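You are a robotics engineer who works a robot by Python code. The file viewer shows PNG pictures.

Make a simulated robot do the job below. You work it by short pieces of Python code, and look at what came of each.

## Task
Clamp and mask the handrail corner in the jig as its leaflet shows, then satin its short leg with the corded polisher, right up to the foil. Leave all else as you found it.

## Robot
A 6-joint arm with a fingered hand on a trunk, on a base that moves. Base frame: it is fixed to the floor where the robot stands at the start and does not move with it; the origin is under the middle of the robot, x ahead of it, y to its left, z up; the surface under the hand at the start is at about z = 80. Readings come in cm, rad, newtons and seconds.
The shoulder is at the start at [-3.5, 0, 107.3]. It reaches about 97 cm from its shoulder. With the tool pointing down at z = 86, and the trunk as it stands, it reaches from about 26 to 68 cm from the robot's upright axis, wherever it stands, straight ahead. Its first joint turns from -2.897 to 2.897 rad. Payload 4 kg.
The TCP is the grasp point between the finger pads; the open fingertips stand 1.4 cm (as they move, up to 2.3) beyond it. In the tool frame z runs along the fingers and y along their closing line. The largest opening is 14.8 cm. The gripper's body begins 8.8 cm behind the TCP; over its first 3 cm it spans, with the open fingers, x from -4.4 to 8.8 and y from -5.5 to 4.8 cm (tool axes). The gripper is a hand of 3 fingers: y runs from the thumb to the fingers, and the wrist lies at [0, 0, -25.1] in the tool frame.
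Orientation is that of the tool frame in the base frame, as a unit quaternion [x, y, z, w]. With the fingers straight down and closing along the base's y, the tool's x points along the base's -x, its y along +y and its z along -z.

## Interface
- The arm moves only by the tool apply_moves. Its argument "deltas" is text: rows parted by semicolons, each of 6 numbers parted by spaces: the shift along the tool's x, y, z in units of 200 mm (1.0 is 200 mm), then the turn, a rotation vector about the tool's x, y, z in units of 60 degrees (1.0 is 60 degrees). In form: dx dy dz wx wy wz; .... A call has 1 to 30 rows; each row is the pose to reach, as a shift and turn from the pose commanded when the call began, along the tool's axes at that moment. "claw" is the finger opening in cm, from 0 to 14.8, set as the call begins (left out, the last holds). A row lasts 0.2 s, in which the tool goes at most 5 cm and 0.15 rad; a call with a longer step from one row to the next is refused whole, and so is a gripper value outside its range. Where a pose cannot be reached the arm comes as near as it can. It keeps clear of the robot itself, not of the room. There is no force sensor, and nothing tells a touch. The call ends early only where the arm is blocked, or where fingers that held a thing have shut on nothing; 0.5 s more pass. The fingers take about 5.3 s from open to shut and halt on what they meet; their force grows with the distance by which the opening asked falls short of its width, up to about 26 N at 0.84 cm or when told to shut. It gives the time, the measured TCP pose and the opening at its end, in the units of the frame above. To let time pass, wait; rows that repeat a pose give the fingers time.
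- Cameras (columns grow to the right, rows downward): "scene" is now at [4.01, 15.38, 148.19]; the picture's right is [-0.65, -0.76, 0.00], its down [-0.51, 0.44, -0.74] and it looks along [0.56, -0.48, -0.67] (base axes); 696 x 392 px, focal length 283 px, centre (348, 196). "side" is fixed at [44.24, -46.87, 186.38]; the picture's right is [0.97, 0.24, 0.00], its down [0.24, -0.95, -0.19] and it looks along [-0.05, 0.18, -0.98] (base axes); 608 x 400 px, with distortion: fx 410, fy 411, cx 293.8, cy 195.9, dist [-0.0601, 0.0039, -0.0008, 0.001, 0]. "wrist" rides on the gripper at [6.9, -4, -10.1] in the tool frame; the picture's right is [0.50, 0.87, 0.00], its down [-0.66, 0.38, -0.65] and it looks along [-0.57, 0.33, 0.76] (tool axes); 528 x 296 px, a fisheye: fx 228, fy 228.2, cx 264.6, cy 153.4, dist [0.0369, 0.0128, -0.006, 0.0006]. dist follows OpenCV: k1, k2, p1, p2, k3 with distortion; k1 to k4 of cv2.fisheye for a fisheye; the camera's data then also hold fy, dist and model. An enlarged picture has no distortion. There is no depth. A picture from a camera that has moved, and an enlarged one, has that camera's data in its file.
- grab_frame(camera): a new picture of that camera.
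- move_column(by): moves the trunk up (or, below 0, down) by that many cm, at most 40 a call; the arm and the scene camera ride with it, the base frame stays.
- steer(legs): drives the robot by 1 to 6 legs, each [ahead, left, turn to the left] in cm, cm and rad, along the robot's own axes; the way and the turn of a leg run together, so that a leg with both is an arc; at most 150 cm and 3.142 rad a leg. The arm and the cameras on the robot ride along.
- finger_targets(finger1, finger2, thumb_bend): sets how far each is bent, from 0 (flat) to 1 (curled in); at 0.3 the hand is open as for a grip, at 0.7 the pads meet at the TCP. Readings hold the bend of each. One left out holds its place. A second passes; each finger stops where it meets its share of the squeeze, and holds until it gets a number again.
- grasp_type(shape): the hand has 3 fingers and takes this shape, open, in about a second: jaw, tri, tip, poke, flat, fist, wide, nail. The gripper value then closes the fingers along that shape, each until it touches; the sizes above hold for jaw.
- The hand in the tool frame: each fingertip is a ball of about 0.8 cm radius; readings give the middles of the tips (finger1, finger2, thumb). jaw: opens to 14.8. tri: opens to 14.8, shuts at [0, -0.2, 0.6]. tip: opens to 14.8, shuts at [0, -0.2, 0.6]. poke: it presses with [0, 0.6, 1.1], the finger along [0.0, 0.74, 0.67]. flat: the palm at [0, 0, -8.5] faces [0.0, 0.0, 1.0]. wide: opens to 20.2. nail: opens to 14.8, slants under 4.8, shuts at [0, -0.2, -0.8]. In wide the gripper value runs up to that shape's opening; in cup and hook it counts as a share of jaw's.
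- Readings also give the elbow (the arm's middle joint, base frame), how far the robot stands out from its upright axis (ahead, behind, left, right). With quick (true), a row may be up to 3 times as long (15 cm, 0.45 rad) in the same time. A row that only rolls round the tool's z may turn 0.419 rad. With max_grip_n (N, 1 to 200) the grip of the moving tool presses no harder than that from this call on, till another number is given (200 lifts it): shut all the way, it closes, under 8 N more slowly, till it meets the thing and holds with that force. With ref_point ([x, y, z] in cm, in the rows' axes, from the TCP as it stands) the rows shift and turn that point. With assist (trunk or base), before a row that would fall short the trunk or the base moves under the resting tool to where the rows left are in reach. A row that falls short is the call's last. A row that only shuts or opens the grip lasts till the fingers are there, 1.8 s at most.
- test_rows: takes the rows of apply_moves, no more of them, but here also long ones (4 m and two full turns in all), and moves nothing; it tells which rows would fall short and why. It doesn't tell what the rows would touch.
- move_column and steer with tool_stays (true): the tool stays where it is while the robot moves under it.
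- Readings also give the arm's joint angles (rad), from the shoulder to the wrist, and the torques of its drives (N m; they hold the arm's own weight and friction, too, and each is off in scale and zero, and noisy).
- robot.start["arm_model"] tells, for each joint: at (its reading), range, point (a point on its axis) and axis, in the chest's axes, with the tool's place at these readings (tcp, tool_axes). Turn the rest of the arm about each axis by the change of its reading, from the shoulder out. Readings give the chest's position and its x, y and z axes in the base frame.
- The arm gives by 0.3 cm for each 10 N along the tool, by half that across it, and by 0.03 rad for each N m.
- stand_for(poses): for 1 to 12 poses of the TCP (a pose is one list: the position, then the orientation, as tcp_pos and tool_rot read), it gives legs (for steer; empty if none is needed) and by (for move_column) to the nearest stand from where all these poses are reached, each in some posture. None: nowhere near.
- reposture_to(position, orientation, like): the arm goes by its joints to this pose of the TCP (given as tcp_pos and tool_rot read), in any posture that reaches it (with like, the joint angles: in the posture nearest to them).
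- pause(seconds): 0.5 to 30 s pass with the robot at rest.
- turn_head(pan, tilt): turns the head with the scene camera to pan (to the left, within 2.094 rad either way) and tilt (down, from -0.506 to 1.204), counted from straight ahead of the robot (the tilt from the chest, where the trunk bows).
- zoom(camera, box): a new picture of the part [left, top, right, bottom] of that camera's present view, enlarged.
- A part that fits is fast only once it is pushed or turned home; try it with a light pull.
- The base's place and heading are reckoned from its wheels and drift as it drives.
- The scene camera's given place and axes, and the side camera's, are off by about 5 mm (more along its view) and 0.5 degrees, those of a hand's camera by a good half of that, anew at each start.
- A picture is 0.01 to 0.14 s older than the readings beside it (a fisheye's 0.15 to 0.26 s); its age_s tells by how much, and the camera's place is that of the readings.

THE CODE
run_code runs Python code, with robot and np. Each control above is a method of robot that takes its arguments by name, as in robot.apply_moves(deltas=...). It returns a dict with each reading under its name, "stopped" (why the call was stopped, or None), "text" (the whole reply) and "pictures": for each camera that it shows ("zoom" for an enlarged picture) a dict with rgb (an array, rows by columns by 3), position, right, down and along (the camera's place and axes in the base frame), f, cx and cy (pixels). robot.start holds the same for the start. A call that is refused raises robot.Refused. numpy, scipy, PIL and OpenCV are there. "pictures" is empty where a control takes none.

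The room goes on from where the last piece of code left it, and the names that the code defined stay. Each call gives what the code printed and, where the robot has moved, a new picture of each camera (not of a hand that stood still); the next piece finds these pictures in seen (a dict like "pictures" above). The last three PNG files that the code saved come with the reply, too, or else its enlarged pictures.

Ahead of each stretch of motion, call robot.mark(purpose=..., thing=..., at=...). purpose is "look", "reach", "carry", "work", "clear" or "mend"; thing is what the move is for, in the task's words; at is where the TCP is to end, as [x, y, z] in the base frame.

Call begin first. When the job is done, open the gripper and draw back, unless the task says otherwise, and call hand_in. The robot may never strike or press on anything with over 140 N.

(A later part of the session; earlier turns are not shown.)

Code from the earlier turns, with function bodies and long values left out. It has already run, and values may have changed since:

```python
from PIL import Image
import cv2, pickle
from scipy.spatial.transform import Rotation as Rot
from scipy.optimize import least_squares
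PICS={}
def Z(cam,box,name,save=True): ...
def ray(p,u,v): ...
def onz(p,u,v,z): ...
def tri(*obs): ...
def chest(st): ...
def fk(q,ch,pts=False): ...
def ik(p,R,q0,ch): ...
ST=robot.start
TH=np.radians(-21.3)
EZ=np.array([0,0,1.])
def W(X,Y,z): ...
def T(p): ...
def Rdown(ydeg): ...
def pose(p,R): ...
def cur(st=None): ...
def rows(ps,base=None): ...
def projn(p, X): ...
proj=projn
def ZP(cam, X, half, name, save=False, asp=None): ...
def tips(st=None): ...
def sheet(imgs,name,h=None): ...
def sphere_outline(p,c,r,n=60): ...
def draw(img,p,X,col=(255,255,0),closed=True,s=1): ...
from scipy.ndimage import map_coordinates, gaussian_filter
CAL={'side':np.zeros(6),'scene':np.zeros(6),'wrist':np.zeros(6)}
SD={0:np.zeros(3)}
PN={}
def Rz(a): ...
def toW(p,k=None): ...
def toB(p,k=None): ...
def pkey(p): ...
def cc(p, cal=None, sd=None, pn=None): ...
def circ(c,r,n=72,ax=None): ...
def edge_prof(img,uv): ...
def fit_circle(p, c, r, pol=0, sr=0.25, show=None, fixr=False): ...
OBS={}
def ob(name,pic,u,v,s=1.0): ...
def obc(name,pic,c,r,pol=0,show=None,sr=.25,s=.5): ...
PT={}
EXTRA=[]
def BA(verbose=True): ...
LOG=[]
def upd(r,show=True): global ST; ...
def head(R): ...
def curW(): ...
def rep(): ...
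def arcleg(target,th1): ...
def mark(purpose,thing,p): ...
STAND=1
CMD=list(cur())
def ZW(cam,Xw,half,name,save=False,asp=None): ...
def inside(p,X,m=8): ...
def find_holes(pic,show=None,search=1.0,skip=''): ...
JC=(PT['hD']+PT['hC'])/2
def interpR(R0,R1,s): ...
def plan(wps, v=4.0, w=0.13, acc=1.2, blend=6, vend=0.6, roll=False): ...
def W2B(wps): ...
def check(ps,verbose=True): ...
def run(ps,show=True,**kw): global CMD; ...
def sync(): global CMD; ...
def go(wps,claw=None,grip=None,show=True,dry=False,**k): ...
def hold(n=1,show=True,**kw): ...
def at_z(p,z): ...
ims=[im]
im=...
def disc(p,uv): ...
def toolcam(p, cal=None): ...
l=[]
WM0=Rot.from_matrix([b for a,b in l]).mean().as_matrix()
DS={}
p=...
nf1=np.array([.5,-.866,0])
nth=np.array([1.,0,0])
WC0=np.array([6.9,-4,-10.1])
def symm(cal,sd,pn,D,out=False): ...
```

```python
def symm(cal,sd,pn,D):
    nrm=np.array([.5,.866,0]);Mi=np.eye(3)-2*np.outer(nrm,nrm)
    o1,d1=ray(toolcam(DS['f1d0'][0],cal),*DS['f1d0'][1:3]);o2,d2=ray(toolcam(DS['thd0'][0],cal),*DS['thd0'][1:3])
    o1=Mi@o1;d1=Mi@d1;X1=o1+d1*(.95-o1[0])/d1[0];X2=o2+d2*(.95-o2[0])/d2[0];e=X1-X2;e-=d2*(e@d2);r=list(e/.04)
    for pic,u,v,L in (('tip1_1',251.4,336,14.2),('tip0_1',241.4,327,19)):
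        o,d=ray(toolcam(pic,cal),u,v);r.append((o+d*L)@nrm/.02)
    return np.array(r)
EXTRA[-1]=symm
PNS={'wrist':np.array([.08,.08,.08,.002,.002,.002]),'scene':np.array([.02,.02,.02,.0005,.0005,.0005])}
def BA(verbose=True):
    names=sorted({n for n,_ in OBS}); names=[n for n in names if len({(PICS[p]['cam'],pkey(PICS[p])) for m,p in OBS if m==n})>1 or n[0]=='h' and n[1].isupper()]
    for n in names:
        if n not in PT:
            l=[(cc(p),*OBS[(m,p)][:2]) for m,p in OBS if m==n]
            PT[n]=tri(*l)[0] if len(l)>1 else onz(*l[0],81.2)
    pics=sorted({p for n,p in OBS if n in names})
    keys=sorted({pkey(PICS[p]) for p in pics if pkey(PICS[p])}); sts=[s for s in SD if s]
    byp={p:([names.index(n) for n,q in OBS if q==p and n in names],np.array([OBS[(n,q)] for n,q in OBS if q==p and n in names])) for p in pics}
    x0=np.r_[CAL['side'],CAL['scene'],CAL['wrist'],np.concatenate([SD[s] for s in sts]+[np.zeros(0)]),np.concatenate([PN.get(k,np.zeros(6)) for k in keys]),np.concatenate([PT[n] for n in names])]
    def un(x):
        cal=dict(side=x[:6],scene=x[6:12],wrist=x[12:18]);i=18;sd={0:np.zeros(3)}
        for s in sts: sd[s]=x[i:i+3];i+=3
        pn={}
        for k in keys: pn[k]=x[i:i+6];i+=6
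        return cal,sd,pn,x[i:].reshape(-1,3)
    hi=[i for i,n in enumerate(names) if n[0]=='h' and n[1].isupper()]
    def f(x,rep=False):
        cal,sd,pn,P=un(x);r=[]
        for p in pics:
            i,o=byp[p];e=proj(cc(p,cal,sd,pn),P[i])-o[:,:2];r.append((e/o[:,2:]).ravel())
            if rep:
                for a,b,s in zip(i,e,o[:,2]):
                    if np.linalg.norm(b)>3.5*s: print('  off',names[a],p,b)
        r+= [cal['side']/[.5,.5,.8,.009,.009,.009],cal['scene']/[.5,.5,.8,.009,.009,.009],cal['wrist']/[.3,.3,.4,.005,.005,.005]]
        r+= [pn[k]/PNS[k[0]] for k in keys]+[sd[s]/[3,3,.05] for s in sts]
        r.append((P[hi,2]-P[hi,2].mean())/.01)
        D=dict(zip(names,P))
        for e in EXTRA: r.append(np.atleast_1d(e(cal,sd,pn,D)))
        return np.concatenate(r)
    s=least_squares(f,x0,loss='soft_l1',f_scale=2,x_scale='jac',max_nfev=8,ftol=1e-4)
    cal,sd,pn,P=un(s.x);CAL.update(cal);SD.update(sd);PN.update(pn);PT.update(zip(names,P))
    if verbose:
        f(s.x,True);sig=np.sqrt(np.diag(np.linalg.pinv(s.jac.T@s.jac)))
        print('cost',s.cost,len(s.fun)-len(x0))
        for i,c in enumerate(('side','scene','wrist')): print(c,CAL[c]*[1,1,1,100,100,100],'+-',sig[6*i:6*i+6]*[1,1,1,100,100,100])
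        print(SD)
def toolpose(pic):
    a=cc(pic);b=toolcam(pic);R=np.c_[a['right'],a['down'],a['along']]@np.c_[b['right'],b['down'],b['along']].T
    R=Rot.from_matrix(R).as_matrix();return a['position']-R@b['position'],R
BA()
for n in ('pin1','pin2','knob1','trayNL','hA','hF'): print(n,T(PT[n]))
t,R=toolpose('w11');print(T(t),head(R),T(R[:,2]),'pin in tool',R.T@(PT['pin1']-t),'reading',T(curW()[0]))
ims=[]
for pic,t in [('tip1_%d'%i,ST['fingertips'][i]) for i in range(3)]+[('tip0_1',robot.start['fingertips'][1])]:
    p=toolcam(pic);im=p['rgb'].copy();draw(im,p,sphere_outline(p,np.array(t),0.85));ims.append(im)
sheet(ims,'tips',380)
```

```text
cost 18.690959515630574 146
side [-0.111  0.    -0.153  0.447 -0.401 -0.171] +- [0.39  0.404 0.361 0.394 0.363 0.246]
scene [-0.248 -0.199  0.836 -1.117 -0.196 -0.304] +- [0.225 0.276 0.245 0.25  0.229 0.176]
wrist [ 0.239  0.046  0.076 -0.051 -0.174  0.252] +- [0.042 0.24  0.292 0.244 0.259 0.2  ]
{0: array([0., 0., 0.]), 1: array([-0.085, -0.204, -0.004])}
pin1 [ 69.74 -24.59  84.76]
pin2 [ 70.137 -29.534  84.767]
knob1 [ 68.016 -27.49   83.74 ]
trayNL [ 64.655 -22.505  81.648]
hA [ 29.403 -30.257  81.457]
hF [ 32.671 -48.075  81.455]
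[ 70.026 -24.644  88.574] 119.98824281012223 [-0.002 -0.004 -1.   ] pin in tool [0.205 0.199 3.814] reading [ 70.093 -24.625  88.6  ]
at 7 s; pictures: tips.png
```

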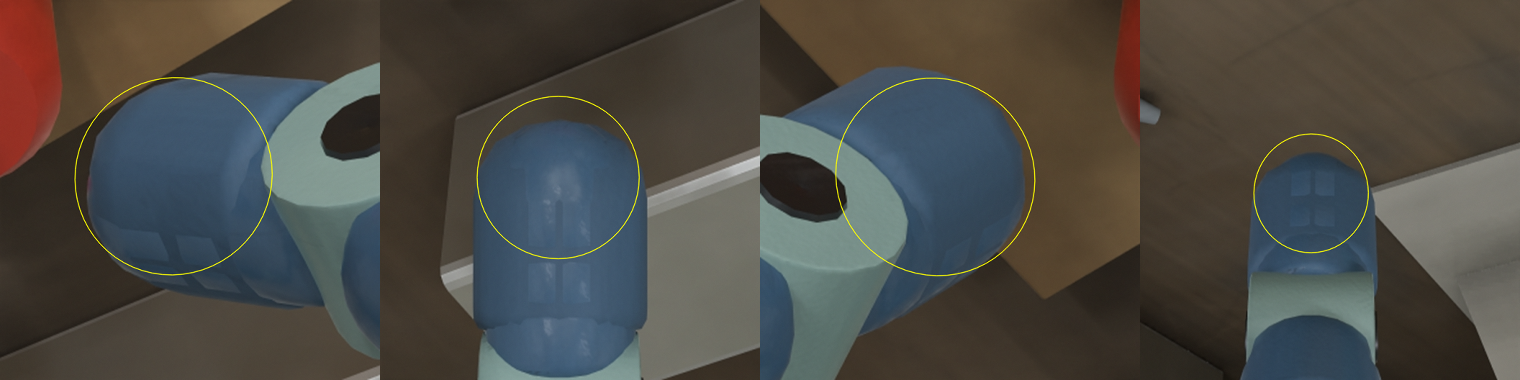

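```python
def syncpic(pic):
    global CMD
    CMD=list(W2B([toolpose(pic)])[0])
syncpic('w11')
go([(at_z(PT['pin1'],86.3),Rdown(125)),(at_z(PT['pin1'],84.15),Rdown(125))],v=1.5,blend=1)
ZW('wrist',at_z(PT['pin1'],84),70,'w12',True)
```

```text
rows 5 max err 0.00 qmin [ 0.169  0.844  0.     0.987  0.027  1.068 -2.377] qmax [ 0.169  0.885  0.     1.021  0.032  1.145 -2.306] qend [ 0.169  0.885  0.     1.021  0.032  1.068 -2.377]
t 8.1 stopped None | TCP(table) [ 69.829 -24.523  84.04 ] head 125.0 z-axis [ 0.004  0.002 -1.   ] meas-cmd [ 0.089  0.067 -0.11 ] rot err [ 0.    -0.004  0.001] w 3.57
  tips [[2.2, 1.24, 0.61], [-2.21, 1.25, 0.6], [-0.03, -2.58, 0.55]] bend [0.61, 0.6, 0.6]
  q [0.169, 0.883, 0.0, 1.03, 0.037, 1.059, -2.379] tq [2.11, -25.67, -1.6, -5.86, 0.14, 0.05, 0.0] chest [-3.26, -12.14, 107.8] base [2.79, -14.39, -0.382]
at 8 s; pictures: scene, wrist, side, w12.png
```

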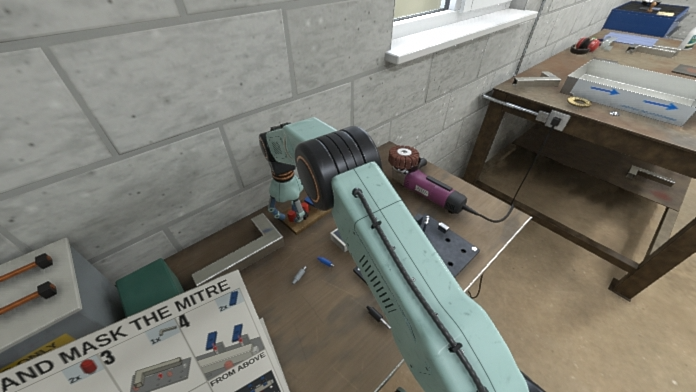

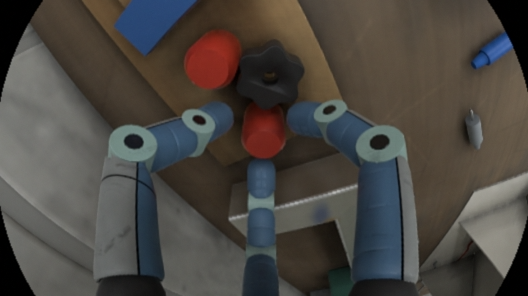

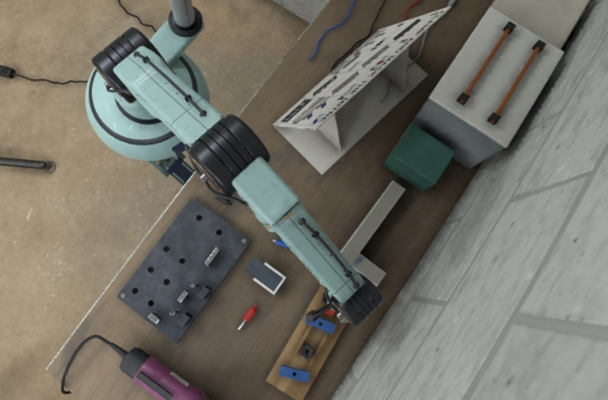

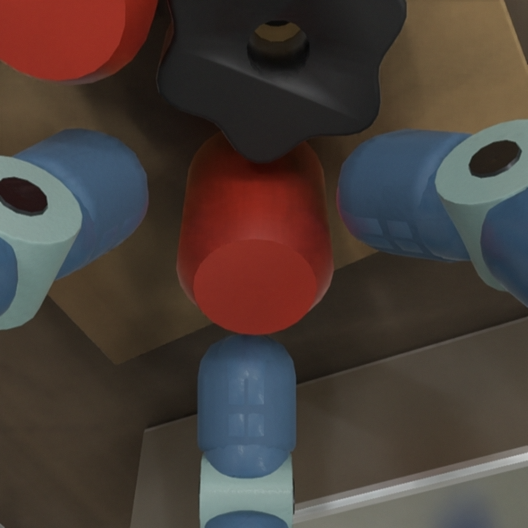

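```python
p=cc('w12');print(obc('pin1','w12',onz(p,255,287,84.76),.93,0,None,.08,1.0));ob('trayFL','w12',118,364,3)
ZW('wrist',PT['pin2'],40,'w12b');print(obc('pin2','w12b',PT['pin2'],.93,0,None,.15,1.0))
pt=toolcam('w12');c,r,e=fit_circle(pt,onz(pt,255,287,-.65),.93,0,.08);print('pin in tool',c,r,e)
d=CMD[1]@np.array([c[0],c[1],0])*.8
run([(CMD[0]+d,CMD[1])],claw=0)
hold(1)
ZW('wrist',at_z(PT['pin1'],84),70,'w13',True)
```

```text
(array([ 55.875, -48.331,  84.76 ]), np.float64(0.924), 0.003)
(array([ 54.459, -52.995,  84.767]), np.float64(0.922), 0.002)
pin in tool [ 0.332 -0.001 -0.65 ] 0.9273702690390124 0.00368597993406211
t 8.8 stopped None | TCP(table) [ 69.516 -24.74   84.06 ] head 125.0 z-axis [ 0.005  0.003 -1.   ] meas-cmd [-0.006  0.003 -0.09 ] rot err [ 0.001 -0.006  0.001] w 2.21
  tips [[1.71, 0.95, 0.57], [-1.85, 1.01, 0.59], [-0.04, -1.93, 0.61]] bend [0.64, 0.63, 0.64]
  q [0.173, 0.874, 0.0, 1.047, 0.037, 1.049, -2.382] tq [2.2, -24.16, -1.81, -5.43, 0.03, 0.29, -0.02] chest [-3.26, -12.13, 107.8] base [2.79, -14.39, -0.382]
t 9.4 stopped None | TCP(table) [ 69.512 -24.785  84.04 ] head 125.0 z-axis [ 0.004  0.002 -1.   ] meas-cmd [-0.01  -0.042 -0.11 ] rot err [ 0.    -0.004  0.001] w 2.05
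  tips [[1.41, 0.8, 0.48], [-1.6, 0.99, 0.65], [0.02, -1.55, 0.46]] bend [0.66, 0.64, 0.65]
  q [0.173, 0.874, 0.0, 1.047, 0.037, 1.051, -2.382] tq [2.11, -25.79, -1.31, -6.5, 0.12, 0.08, -0.02] chest [-3.26, -12.14, 107.8] base [2.79, -14.39, -0.382]
at 9 s; pictures: scene, wrist, side, w13.png
```

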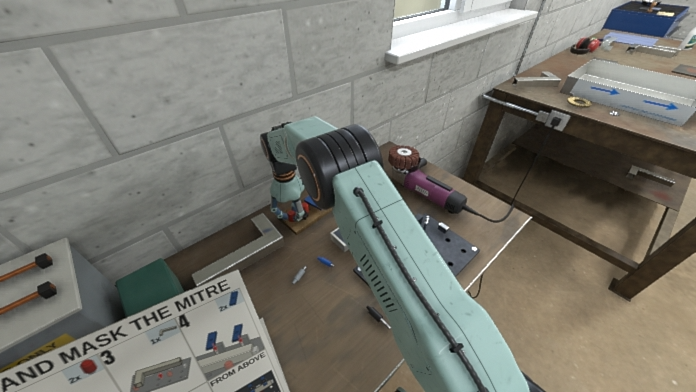

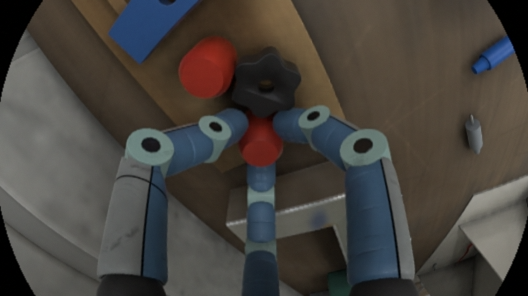

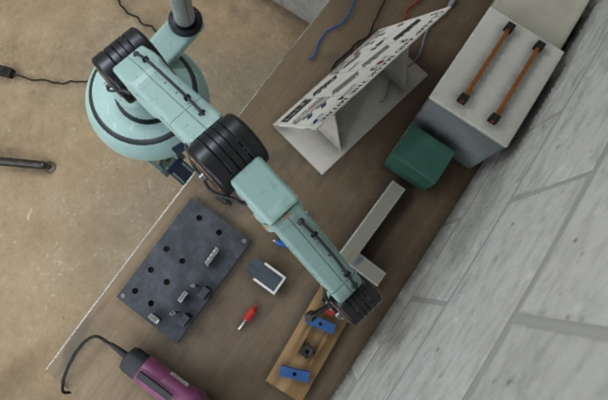

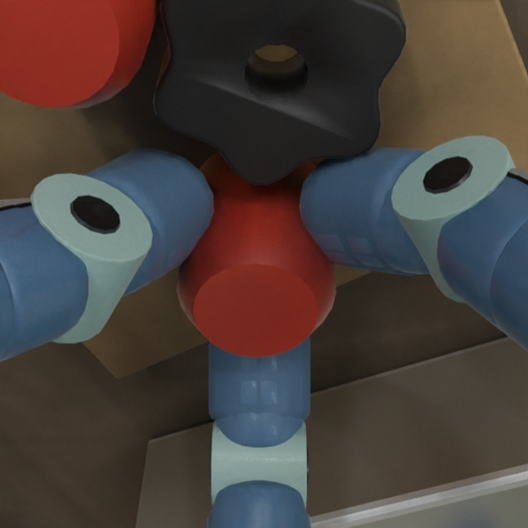

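```python
BA()
def cmdW(): return toW(CMD[0]),Rz(SD[STAND][2])@CMD[1]
p0,R0=cmdW()
mark('carry','first red locating pin to its hole in the jig',at_z(PT['hA'],83.8))
go([(at_z(p0,91),R0),(at_z(PT['hA'],91),R0),(at_z(PT['hA'],86.3),R0)],blend=[3.2,3])
ZW('wrist',at_z(PT['hA'],84),65,'w14',True)
ZW('scene',at_z(PT['hA'],84),45,'c14',True)
```

```text
cost 21.64527758165303 152
side [-0.111  0.    -0.152  0.447 -0.401 -0.172] +- [0.388 0.403 0.354 0.393 0.359 0.245]
scene [-0.248 -0.199  0.836 -1.117 -0.196 -0.305] +- [0.215 0.276 0.238 0.243 0.226 0.172]
wrist [ 0.239  0.047  0.076 -0.051 -0.173  0.25 ] +- [0.041 0.237 0.286 0.237 0.254 0.198]
{0: array([0., 0., 0.]), 1: array([-0.084, -0.204, -0.004])}
rows 19 max err 0.31 qmin [ 0.172  0.037  0.     1.021  0.032  0.392 -3.002] qmax [ 0.622  0.871  0.     2.472  0.229  1.145 -2.38 ] qend [ 0.604  0.149  0.     2.472  0.229  0.392 -3.002]
t 13.7 stopped None | TCP(table) [ 29.463 -30.248  86.17 ] head 125.0 z-axis [-0.003 -0.006 -1.   ] meas-cmd [ 0.06   0.009 -0.13 ] rot err [0.003 0.006 0.001] w 2.04
  tips [[1.41, 0.8, 0.48], [-1.56, 0.97, 0.52], [0.02, -1.55, 0.46]] bend [0.66, 0.64, 0.65]
  q [0.611, 0.152, 0.0, 2.475, 0.244, 0.386, -3.025] tq [2.35, -12.42, -1.52, -2.58, 0.16, 0.03, -0.01] chest [-3.26, -12.14, 107.8] base [2.79, -14.39, -0.382]
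at 14 s; pictures: scene, wrist, side, w14.png, c14.png
```

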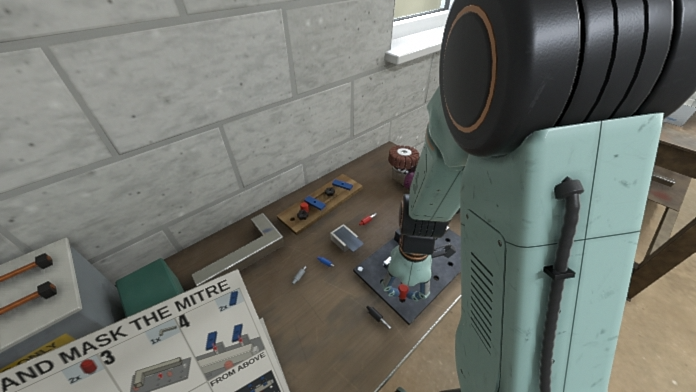

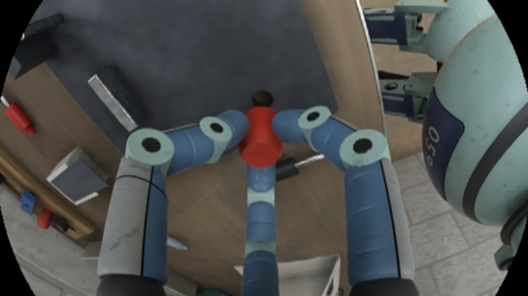

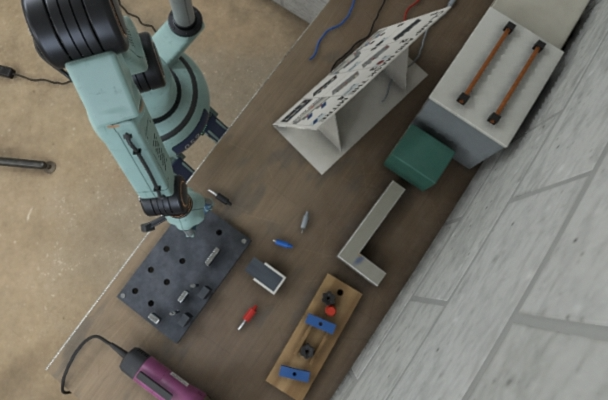

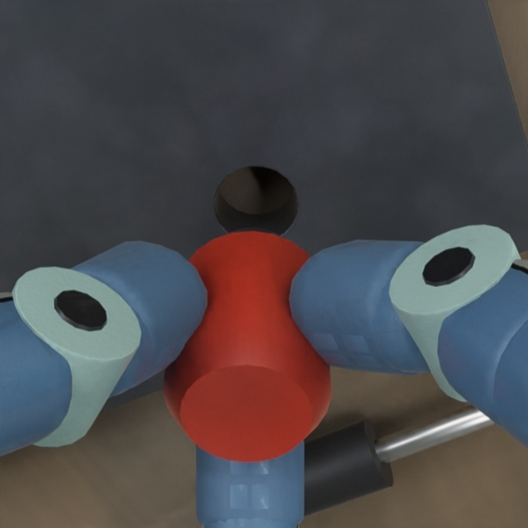

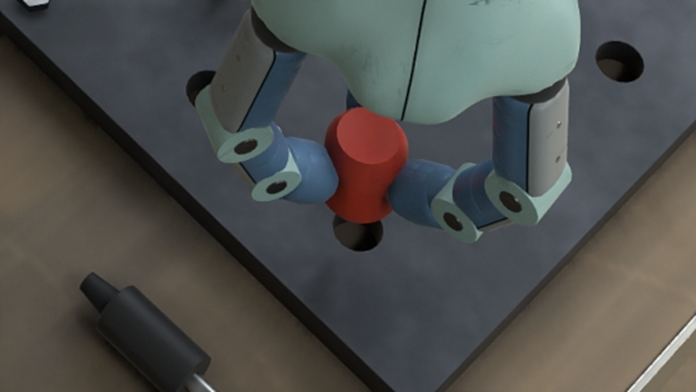

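```python
ZW('scene',JC+W(0,6,0),60,'c14b');ZW('wrist',PT['hC']+W(2,4,0),75,'w14b')
for n in ('w14','w14b','c14','c14b'): print(n,find_holes(n,search=.3))
def pin_meas(w,c,name):
    t,R=curW();g=t+R@[0,0,-.68];ims=[PICS[w]['rgb'].copy(),PICS[c]['rgb'].copy()]
    pt=toolcam(w);cw,r,e=fit_circle(pt,[0.02,-.05,-.68],.925,0,.15);print('in tool',cw,r,e);ob(name,w,*proj(pt,cw)[0],.7)
    print(obc(name,c,g,.925,0,ims[1],.15,.7))
    return ims
ims=pin_meas('w14','c14','pinH1')
BA()
t,R=toolpose('w14');print('tool',T(t),T(R[:,2]),'pin top',T(PT['pinH1']),'in tool',R.T@(PT['pinH1']-t),'hole',T(PT['hA']))
for n,im in zip(('w14','c14'),ims):
    p=cc(n)
    for dz,r in ((0,.925),(.62,1.245),(3.05,1.245)): draw(im,p,circ(PT['pinH1']-[0,0,dz],r))
sheet(ims,'fit',528)
```

```text
w14 {'A': [-0.03, 0.04]}
w14b {}
c14 {'A': [-0.01, -0.02], 'C': [-0.01, 0.0]}
c14b {'A': [-0.0, -0.0], 'C': [0.0, 0.02], 'D': [0.15, 0.09], 'E': [-0.01, 0.02]}
in tool [ 0.038 -0.014 -0.68 ] 0.888883783407834 0.03441784588608677
(array([ 16.493, -38.812,  86.85 ]), np.float64(0.941), 0.019)
  off hD c14b [3.039 0.733]
cost 36.28937054647764 167
side [-0.12   0.014 -0.082  0.455 -0.414 -0.203] +- [0.381 0.401 0.343 0.394 0.358 0.223]
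scene [-0.256 -0.232  0.913 -1.188 -0.164 -0.38 ] +- [0.201 0.267 0.223 0.232 0.207 0.163]
wrist [ 0.256  0.03   0.105 -0.073 -0.296  0.127] +- [0.041 0.221 0.268 0.231 0.25  0.182]
{0: array([0., 0., 0.]), 1: array([-0.063, -0.197, -0.004])}
tool [ 29.541 -30.143  86.216] [-0.003 -0.005 -1.   ] pin top [ 29.503 -30.182  86.887] in tool [ 0.056 -0.012 -0.671] hole [ 29.394 -30.278  81.471]
at 14 s; pictures: fit.png
```

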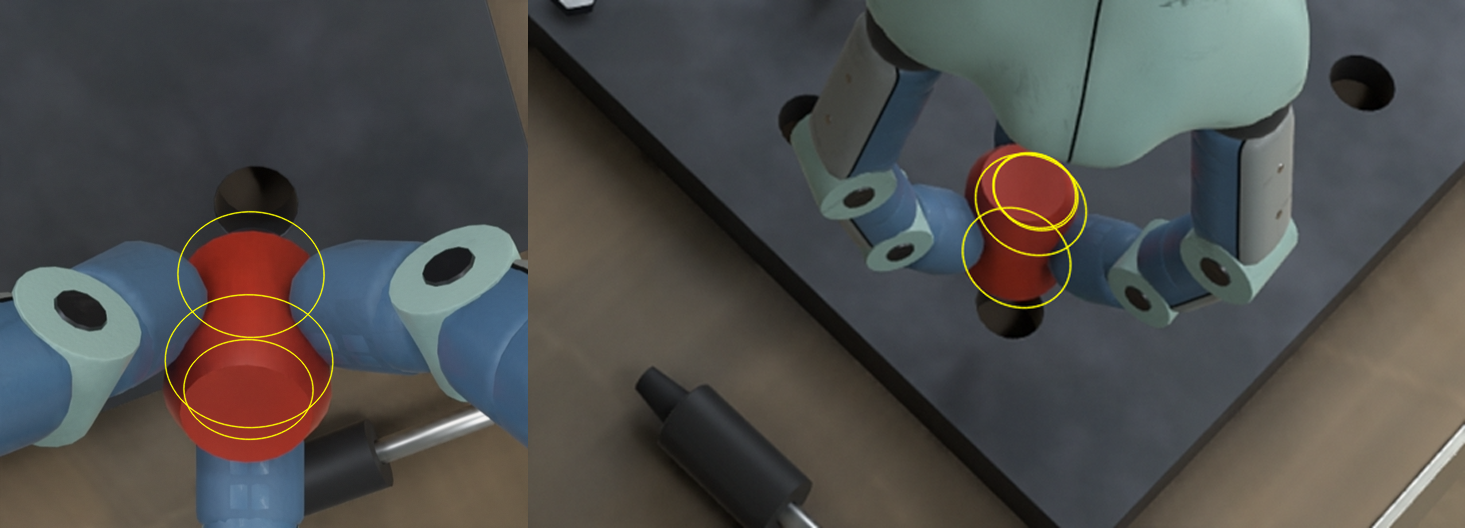

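```python
OBS.pop(('hD','c14b'))
def pin_meas(w,wuv,c,cuv,name,hole):
    z=curW()[0][2]+.8
    print(obc(name,w,onz(cc(w),*wuv,z),.925,0,None,.07,.7))
    if c: print(obc(name,c,onz(cc(c),*cuv,z),.925,0,None,.07,.7))
    PT.pop(name,None);BA()
    t,R=toolpose(w);print('tool',T(t),T(R[:,2]),'pin top',T(PT[name]),'in tool',R.T@(PT[name]-t),'hole',T(PT[hole]))
    ims=[]
    for n in (w,c):
        p=cc(n);im=p['rgb'].copy();ims.append(im)
        for dz,r in ((0,.925),(.62,1.245),(3.05,1.245)): draw(im,p,circ(PT[name]-[0,0,dz],r))
        draw(im,p,circ(PT[hole],.8),(0,255,0))
    sheet(ims,'fit',528)
pin_meas('w14',(247,413),'c14',(369,136),'pinH1','hA')
```

```text
(array([ 16.825, -38.6  ,  86.97 ]), np.float64(0.95), 0.008)
(array([ 16.797, -38.854,  86.97 ]), np.float64(0.949), 0.012)
cost 21.617018273765602 165
side [-0.174  0.031 -0.173  0.453 -0.431 -0.108] +- [0.384 0.401 0.341 0.394 0.359 0.219]
scene [-0.232 -0.058  0.795 -1.031 -0.116 -0.325] +- [0.2   0.261 0.221 0.227 0.205 0.161]
wrist [ 0.223  0.016 -0.005  0.115 -0.05   0.363] +- [0.04  0.219 0.265 0.233 0.245 0.18 ]
{0: array([0., 0., 0.]), 1: array([-0.102, -0.247, -0.004])}
tool [ 29.489 -30.19   86.283] [-0.005 -0.005 -1.   ] pin top [ 29.593 -30.021  87.134] in tool [-0.177  0.078 -0.852] hole [ 29.304 -30.328  81.406]
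at 14 s; pictures: fit.png
```

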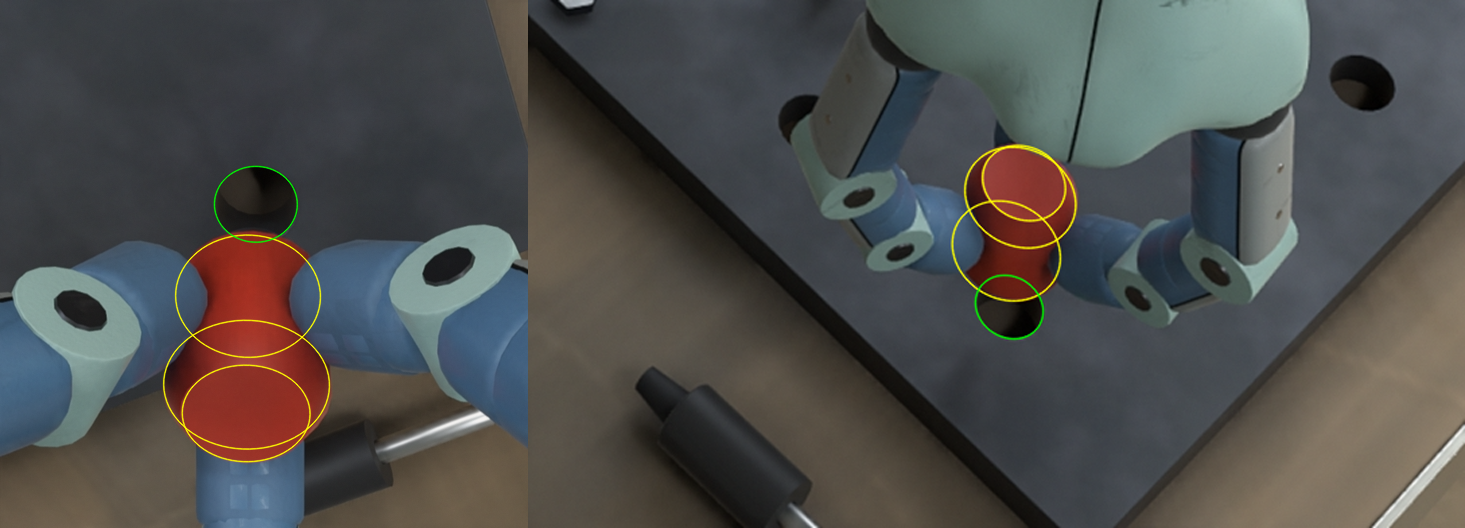

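```python
def rel(d,dyaw=0,**k):
    p,R=cmdW();k.setdefault('v',1.0);return go([(p+W(*d),Rz(np.radians(dyaw))@R)],**k)
syncpic('w14')
rel((-.19,-.23,-1.3),-6)
ZW('wrist',at_z(PT['hA'],84),65,'w15');ZW('scene',at_z(PT['hA'],84),45,'c15')
print(find_holes('c15',search=.1,skip='ABD'))
t,R=curW();g=t+R@[-.177,.078,-.852]
uw=proj(toolcam('w15'),np.array([-.177,.078,-.852]))[0];uc=proj(cc('c15'),PT['pinH1']+W(-.19,-.23,-1.3))[0]
pin_meas('w15',uw,'c15',uc,'pinH2','hA')
```

```text
rows 2 max err 0.00 qmin [ 0.607  0.166  0.     2.475  0.248  0.347 -2.986] qmax [ 0.61   0.191  0.     2.478  0.268  0.372 -2.946] qend [ 0.61   0.191  0.     2.478  0.268  0.347 -2.946]
t 14.6 stopped None | TCP(table) [ 29.104 -30.581  84.88 ] head 119.3 z-axis [ 0.003  0.004 -1.   ] meas-cmd [-0.194 -0.162 -0.103] rot err [-0.003 -0.011 -0.006] w 2.04
  tips [[1.41, 0.8, 0.48], [-1.56, 0.97, 0.52], [0.02, -1.55, 0.46]] bend [0.66, 0.64, 0.65]
  q [0.63, 0.194, 0.0, 2.484, 0.311, 0.342, -3.011] tq [2.87, -12.02, -1.7, -2.77, 0.28, 0.14, -0.07] chest [-3.26, -12.13, 107.8] base [2.79, -14.39, -0.382]
{'C': [-0.03, 0.0]}
(array([ 16.278, -38.96 ,  85.68 ]), np.float64(0.959), 0.009)
(array([ 16.472, -38.814,  85.68 ]), np.float64(0.912), 0.025)
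cost 22.291508124410147 168
side [-0.175  0.029 -0.182  0.455 -0.431 -0.107] +- [0.383 0.401 0.339 0.394 0.359 0.22 ]
scene [-0.232 -0.059  0.787 -1.036 -0.116 -0.33 ] +- [0.199 0.259 0.219 0.227 0.204 0.161]
wrist [ 0.224  0.017 -0.004  0.109 -0.061  0.362] +- [0.04  0.219 0.265 0.232 0.245 0.18 ]
{0: array([0., 0., 0.]), 1: array([-0.098, -0.249, -0.004])}
tool [ 29.238 -30.628  84.955] [ 0.003  0.003 -1.   ] pin top [ 29.495 -30.259  85.521] in tool [-0.406  0.198 -0.564] hole [ 29.299 -30.327  81.405]
at 15 s; pictures: scene, wrist, side, fit.png
```

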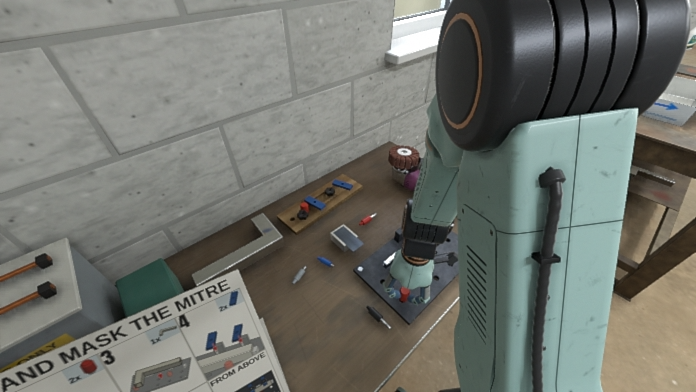

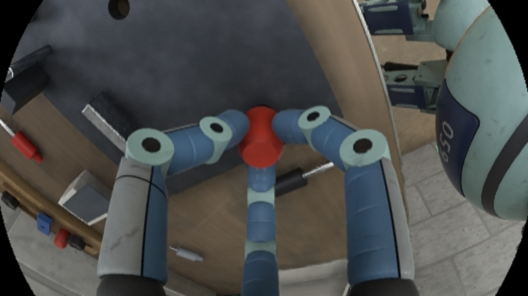

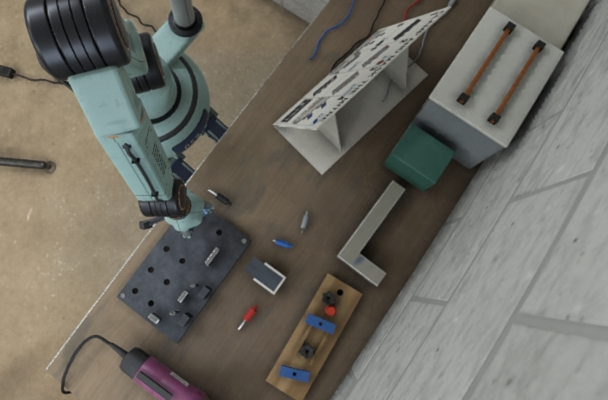

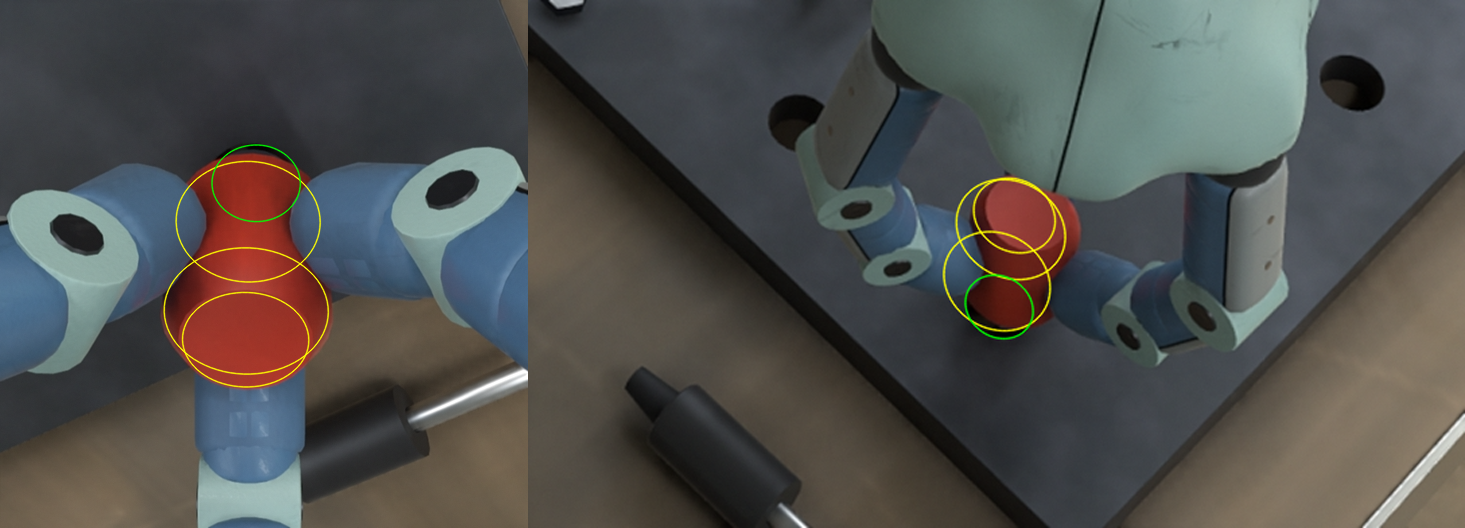

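```python
from scipy.spatial import ConvexHull
def redness(p):
    a=p['rgb'].astype(float);return (a[...,0]-a[...,1:].max(2))/(a.sum(2)+10)
def pin_rings(x):
    top=x[:3];ax=np.array([x[3],x[4],-1.]);ax/=np.linalg.norm(ax);a=np.cross(ax,[0,1,0]);a/=np.linalg.norm(a);b=np.cross(ax,a)
    return [circ(top+ax*dz,r,48,(a,b)) for dz,r in ((0,.94),(.62,1.25),(3.0,1.25))],ax
def pin_fit(pics,top,extra=None):
    E={};cams={n:cc(n) for n in pics}
    for n in pics:
        p=cams[n];m=(gaussian_filter(redness(p),1)>.17).astype(np.uint8);u,v=proj(p,top)[0];_,l=cv2.connectedComponents(m);m=(l==l[int(v),int(u)]).astype(np.uint8)
        c=max(cv2.findContours(m,cv2.RETR_EXTERNAL,cv2.CHAIN_APPROX_NONE)[0],key=len);h=cv2.convexHull(c);c=c[:,0]
        a=p['rgb'].astype(int);blue=cv2.dilate(((a[...,2]-a[...,0])>22).astype(np.uint8),np.ones((9,9),np.uint8))
        E[n]=np.array([q for q in c[::3] if cv2.pointPolygonTest(h,(float(q[0]),float(q[1])),True)<1.5 and not blue[q[1],q[0]]])+.5
    def f(x):
        rings,ax=pin_rings(x);r=[]
        for n in pics:
            eq=ConvexHull(proj(cams[n],np.vstack(rings))).equations;r.append((E[n]@eq[:,:2].T+eq[:,2]).max(1)+.5)
        if extra: r.append(3*(proj(cams[extra[0]],x[:3])[0]-extra[1]))
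        return np.concatenate(r+[x[3:]/.05])
    s=least_squares(f,np.r_[top,0,0],loss='soft_l1');rings,ax=pin_rings(s.x);ims=[]
    for n in pics:
        im=cams[n]['rgb'].copy();ims.append(im)
        for r in rings: draw(im,cams[n],r)
    sheet(ims,'fit',528);print('top',T(s.x[:3]),'axis',T(ax),'spigot end',T(s.x[:3]+ax*4),'rms',np.sqrt(np.mean(s.fun**2)));return s.x[:3],ax
OBS.pop(('pinH2','c15'));uw=OBS.pop(('pinH2','w15'))[:2]
ZW('wrist',PT['hD'],45,'w15b');print(find_holes('w15b',search=.3,skip='AB'));BA(False)
pin_fit(['w14','c14'],PT['pinH1'],('w14',OBS[('pinH1','w14')][:2]))
top,ax=pin_fit(['w15','c15'],PT['pinH2'],('w15',uw));print('hole',T(PT['hA']))
```

```text
{'D': [0.04, -0.16]}
top [ 29.608 -29.967  87.157] axis [-0.054 -0.06  -0.997] spigot end [ 29.394 -30.208  83.17 ] rms 1.6760785298937146
top [ 29.368 -30.35   85.797] axis [-0.053 -0.038 -0.998] spigot end [ 29.155 -30.501  81.805] rms 2.3506012897746182
hole [ 29.299 -30.327  81.405]
at 15 s; pictures: fit.png
```

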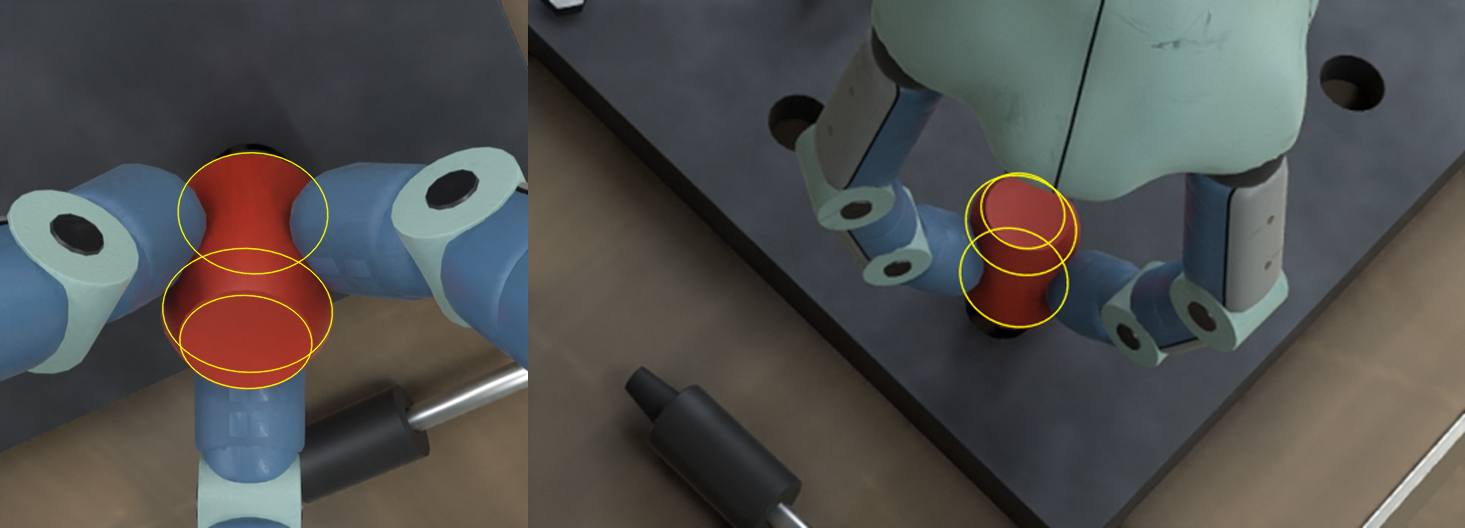

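```python
def align(a,b):
    a=a/np.linalg.norm(a);b=b/np.linalg.norm(b);c=np.cross(a,b);s=np.linalg.norm(c)
    return Rot.from_rotvec(c/max(s,1e-9)*np.arctan2(s,a@b)).as_matrix()
def moved(Rw,frm,to):
    p,R=cmdW();return to+Rw@(p-frm),Rw@R
ax2=ax*.8+np.array([0,0,-1.])*.2
Rw=Rz(np.radians(-8))@align(ax2,-EZ)
go([moved(Rw,top,at_z(PT['hA'],top[2]-.25))],v=1)
ZW('wrist',at_z(PT['hA'],84),65,'w16');ZW('scene',at_z(PT['hA'],84),45,'c16')
ZW('wrist',PT['hD'],45,'w16b');print(find_holes('w16b',search=.3,skip='AB'),find_holes('c16',search=.1,skip='ABD'));BA(False)
o,d=ray(toolcam('w15'),*uw);PINT=o+d*12.2
top,ax=pin_fit(['w16','c16'],at_z(PT['hA'],top[2]-.25),('w16',proj(toolcam('w16'),PINT)[0]));print('hole',T(PT['hA']))
```

```text
rows 2 max err 0.17 qmin [ 0.626  0.192  0.     2.486  0.346  0.328 -3.002] qmax [ 0.643  0.193  0.     2.495  0.44   0.337 -2.978] qend [ 0.643  0.193  0.     2.495  0.44   0.328 -3.002]
t 15.5 stopped None | TCP(table) [ 29.252 -30.451  84.61 ] head 110.8 z-axis [ 0.039  0.021 -0.999] meas-cmd [-0.011 -0.083 -0.119] rot err [-0.002  0.001  0.002] w 2.04
  tips [[1.41, 0.8, 0.48], [-1.61, 0.86, 0.42], [0.02, -1.55, 0.46]] bend [0.66, 0.64, 0.65]
  q [0.649, 0.197, 0.0, 2.496, 0.454, 0.326, -3.018] tq [2.73, -11.98, -1.48, -2.52, 0.17, 0.06, -0.09] chest [-3.26, -12.14, 107.8] base [2.79, -14.39, -0.382]
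{'D': [0.25, -0.21]} {'C': [-0.02, 0.0]}
top [ 29.485 -30.038  85.603] axis [-0.042 -0.027 -0.999] spigot end [ 29.319 -30.144  81.608] rms 2.41979851824146
hole [ 29.299 -30.327  81.405]
at 16 s; pictures: scene, wrist, side, fit.png
```

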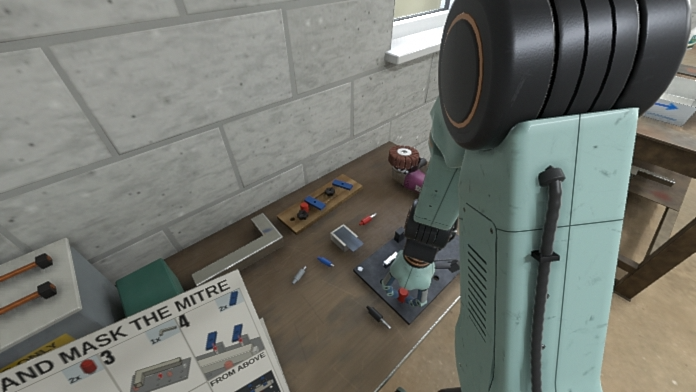

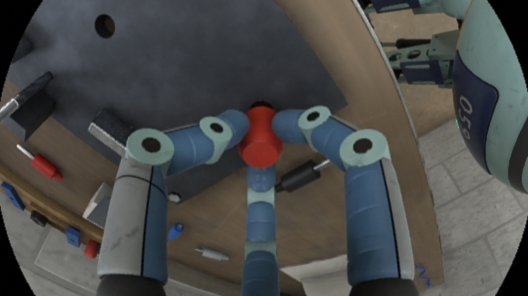

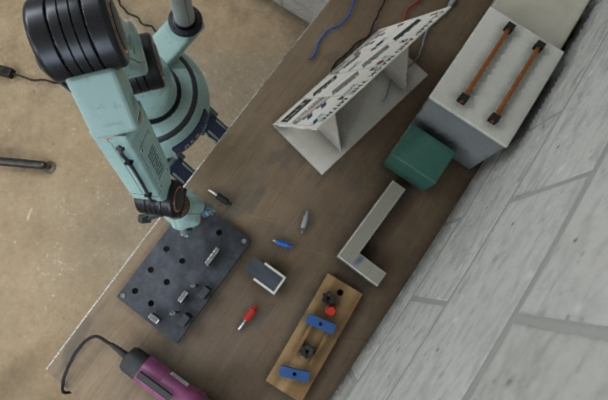

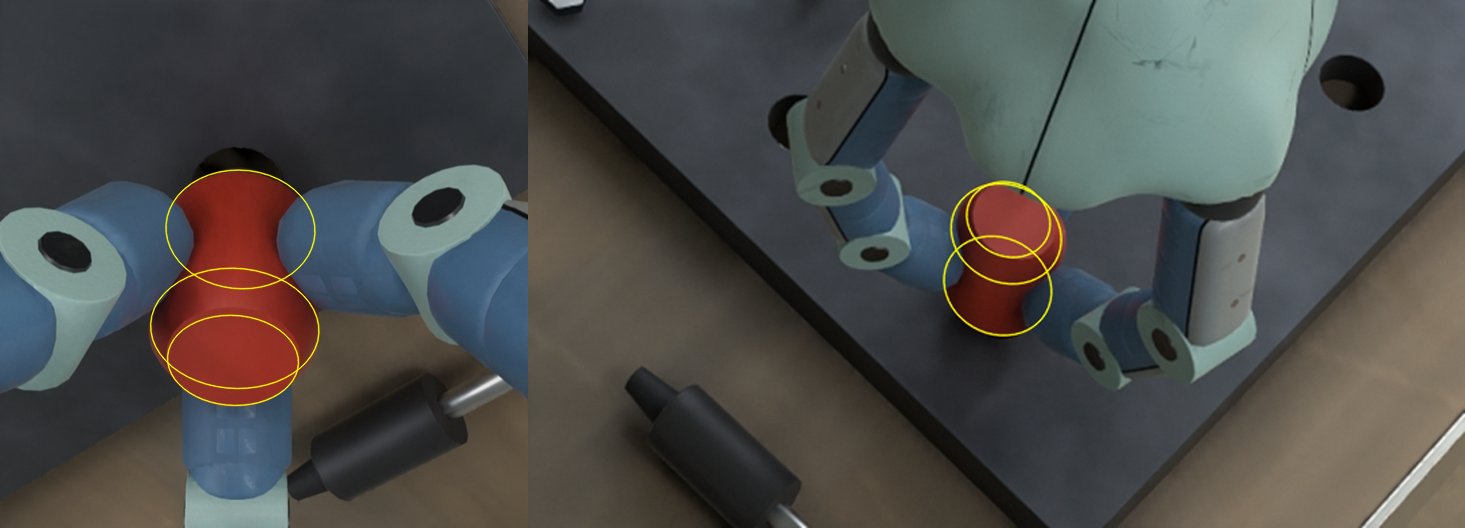

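```python
def fit_arc(p,c,r,a0,a1,pol=0,sr=.25,n=40):
    img=gaussian_filter(p['rgb'].astype(float),(.7,.7,0));c=np.array(c,float)
    for it in range(3):
        t=np.radians(np.linspace(a0,a1,n))+TH;D=np.c_[np.cos(t),np.sin(t),0*t];s=np.linspace(-sr,sr,41)
        X=c+(r+s)[None,:,None]*D[:,None,:]
        v=edge_prof(img,proj(p,X.reshape(-1,3)).reshape(n,41,2));g=np.gradient(v,axis=1)
        g=np.linalg.norm(g,axis=2) if pol==0 else pol*g.sum(2)
        E=X[np.arange(n),g.argmax(1)]
        f=least_squares(lambda x:np.hypot(E[:,0]-x[0],E[:,1]-x[1])-r,c[:2],loss='cauchy',f_scale=0.02);c[:2]=f.x;sr=max(sr*.6,.06)
    return c,float(np.median(abs(f.fun)))
p=cc('w16');c,e=fit_arc(p,PT['hA'],.8,180,285,1,.2);print(T(c),e);ob('hA','w16',*proj(p,c)[0],1.0)
BA()
p=ZW('scene',top-[0,0,1.5],18,'c16z',True);print(p['f'])
p=cc('w16');print([T(onz(p,233,360,z)) for z in (85.4,85.5,85.6)], T(toolpose('w16')[0]))
```

```text
[ 29.331 -30.258  81.405] 0.006627198980004911
  off hA w16 [-2.955 -2.548]
cost 33.84218943922457 175
side [-0.175  0.029 -0.183  0.455 -0.432 -0.108] +- [0.383 0.401 0.339 0.393 0.358 0.212]
scene [-0.232 -0.059  0.788 -1.036 -0.117 -0.33 ] +- [0.198 0.257 0.218 0.225 0.194 0.157]
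wrist [ 0.225  0.015  0.001  0.11  -0.059  0.376] +- [0.039 0.217 0.255 0.226 0.238 0.175]
{0: array([0., 0., 0.]), 1: array([-0.098, -0.249, -0.004])}
4529.8
[array([ 29.538, -29.933,  85.4  ]), array([ 29.474, -30.005,  85.5  ]), array([ 29.411, -30.076,  85.6  ])] [ 29.288 -30.21   84.74 ]
at 16 s; pictures: c16z.png
```

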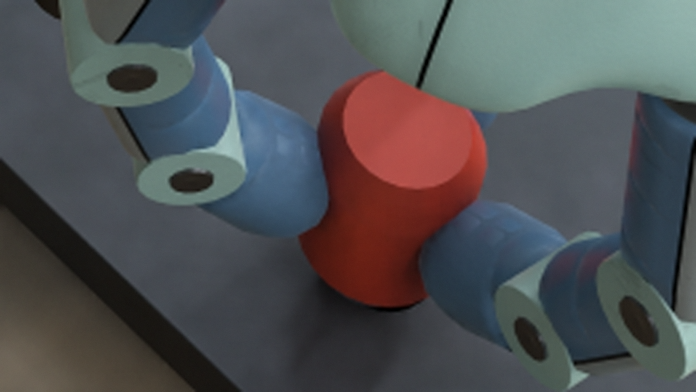

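```python
x,e=tri((cc('w16'),233,360),(cc('c16z'),408,130));print(T(x),e)
p=cc('c16z');im=p['rgb'].copy()
for dz,r in ((0,.94),(.62,1.25),(3.0,1.25)): draw(im,p,circ(x-[0,0,dz],r))
draw(im,p,circ(PT['hA'],.8),(0,255,0))
c,e=fit_arc(p,x-[0,0,3],1.25,50,175,0,.2);print('lower rim',T(c),e)
Image.fromarray(im).save('fit.png')
```

```text
[ 29.377 -30.101  85.634] [0.01, 0.01]
lower rim [ 29.382 -30.068  82.634] 0.004447247752073502
at 16 s; pictures: fit.png
```

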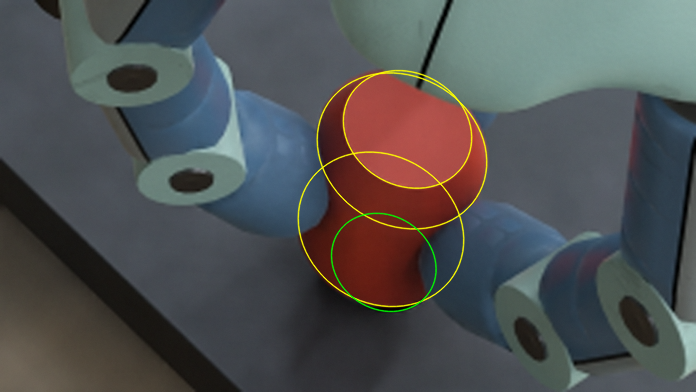

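```python
p,R=cmdW();go([(p+W(-.07,-.2,-.05),R),(p+W(-.07,-.2,-.7),R)],v=.35,blend=.05)
ZW('scene',x-[0,0,2],18,'c17z');ZW('wrist',at_z(PT['hA'],83.5),50,'w17')
def pin_show(pics,c):
    ims=[]
    for n in pics:
        p=cc(n);im=p['rgb'].copy();ims.append(im)
        for dz,r in ((0,.94),(3.0,1.25)): draw(im,p,circ(c-[0,0,dz],r))
    sheet(ims,'fit',440)
pin_show(['c17z','w17'],at_z(PT['hA'],x[2]-.7))
```

```text
rows 3 max err 0.40 qmin [ 0.64   0.198  0.     2.492  0.436  0.31  -3.002] qmax [ 0.647  0.216  0.     2.493  0.442  0.326 -3.002] qend [ 0.64   0.216  0.     2.492  0.442  0.31  -3.002]
t 16.0 stopped None | TCP(table) [ 29.252 -30.59   84.52 ] head 110.8 z-axis [ 0.039  0.021 -0.999] meas-cmd [ 0.059 -0.022  0.491] rot err [-0.002  0.001  0.002] w 2.04
  tips [[1.41, 0.8, 0.48], [-1.59, 1.07, 0.49], [0.02, -1.55, 0.46]] bend [0.66, 0.64, 0.65]
  q [0.656, 0.204, 0.0, 2.494, 0.459, 0.326, -3.032] tq [2.48, -12.34, -1.36, -2.5, 0.09, -0.08, 0.03] chest [-3.27, -12.15, 107.8] base [2.79, -14.39, -0.382]
at 16 s; pictures: scene, wrist, side, fit.png
```

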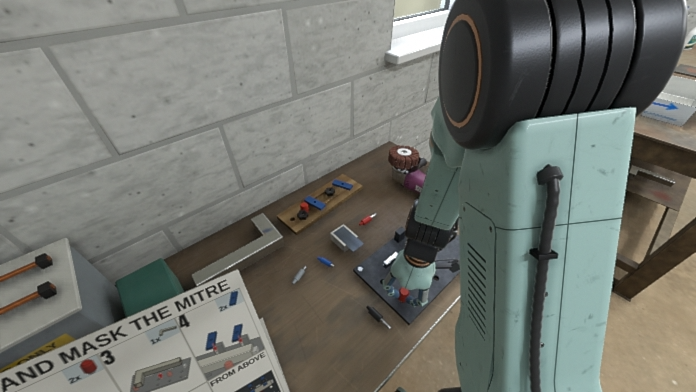

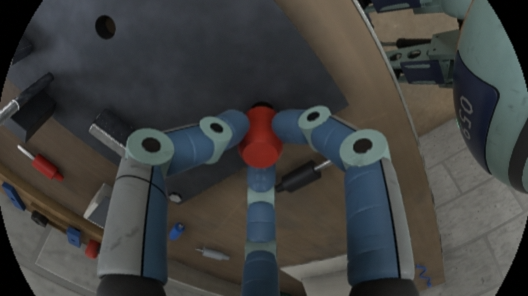

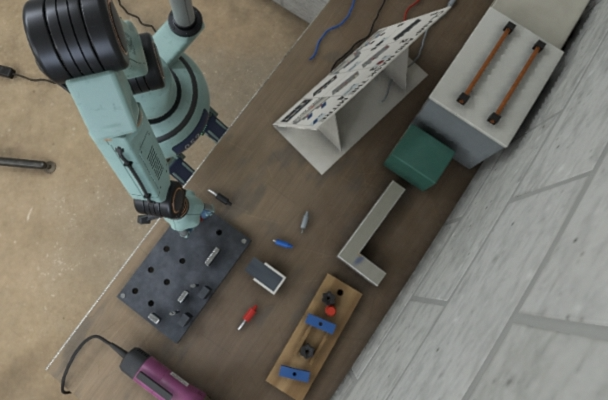

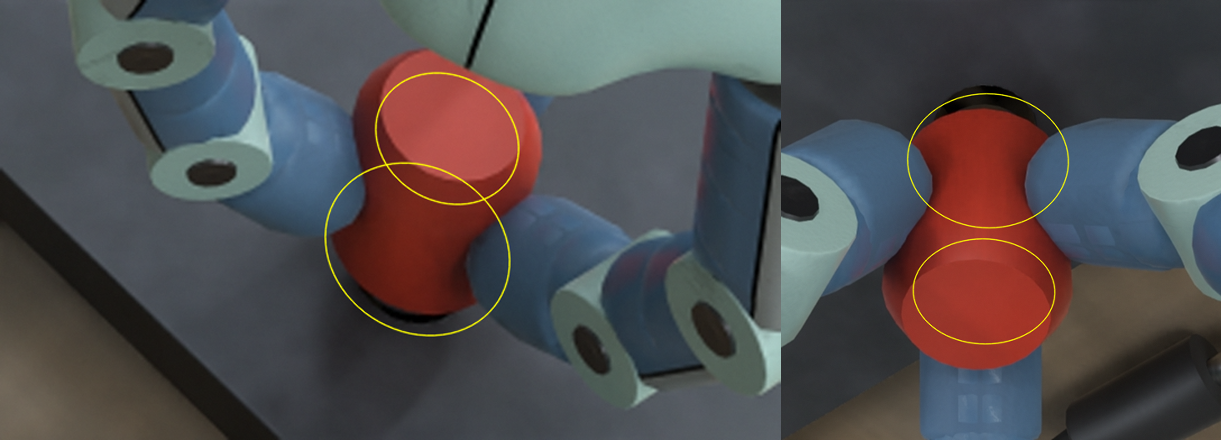

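```python
print(ST['text'])
```

```text
time_s: 16.0
tcp_pos: [16.4, -38.81, 84.52]
tool_rot: [0.002, 1.0, 0.003, 0.022]
gripper_width: 2.04
shape: jaw
bend: [0.66, 0.64, 0.65]
fingertips: [[1.41, 0.8, 0.48], [-1.59, 1.07, 0.49], [0.02, -1.55, 0.46]]
joint angles: [0.656, 0.204, 0.0, 2.494, 0.459, 0.326, -3.032]
joint torques: [2.48, -12.34, -1.36, -2.5, 0.09, -0.08, 0.03]
elbow: [10.73, -25.03, 141.13]
out of reach, approached as far as the arm can: row 2 (row 2: joint 6 at its end (1 is at the shoulder); short by 0.5 cm and 0.017 rad)
joints allow a turn about the tool's z of: [5.934, 0.0]
trunk travel left (down, up): [-22.5, 9.2]
robot x, y, heading: [2.79, -14.39, -0.382]
stands out: [26.3, 30.2, 36.1, 26.5]
chest position: [-3.27, -12.15, 107.8]
chest axes: [[0.9151, -0.3663, -0.1686], [0.3716, 0.9284, 0.0001], [0.1565, -0.0628, 0.9857]]
head pan, tilt: [-0.71, 0.737]
at 16 s; pictures: none, as the robot has not moved
```

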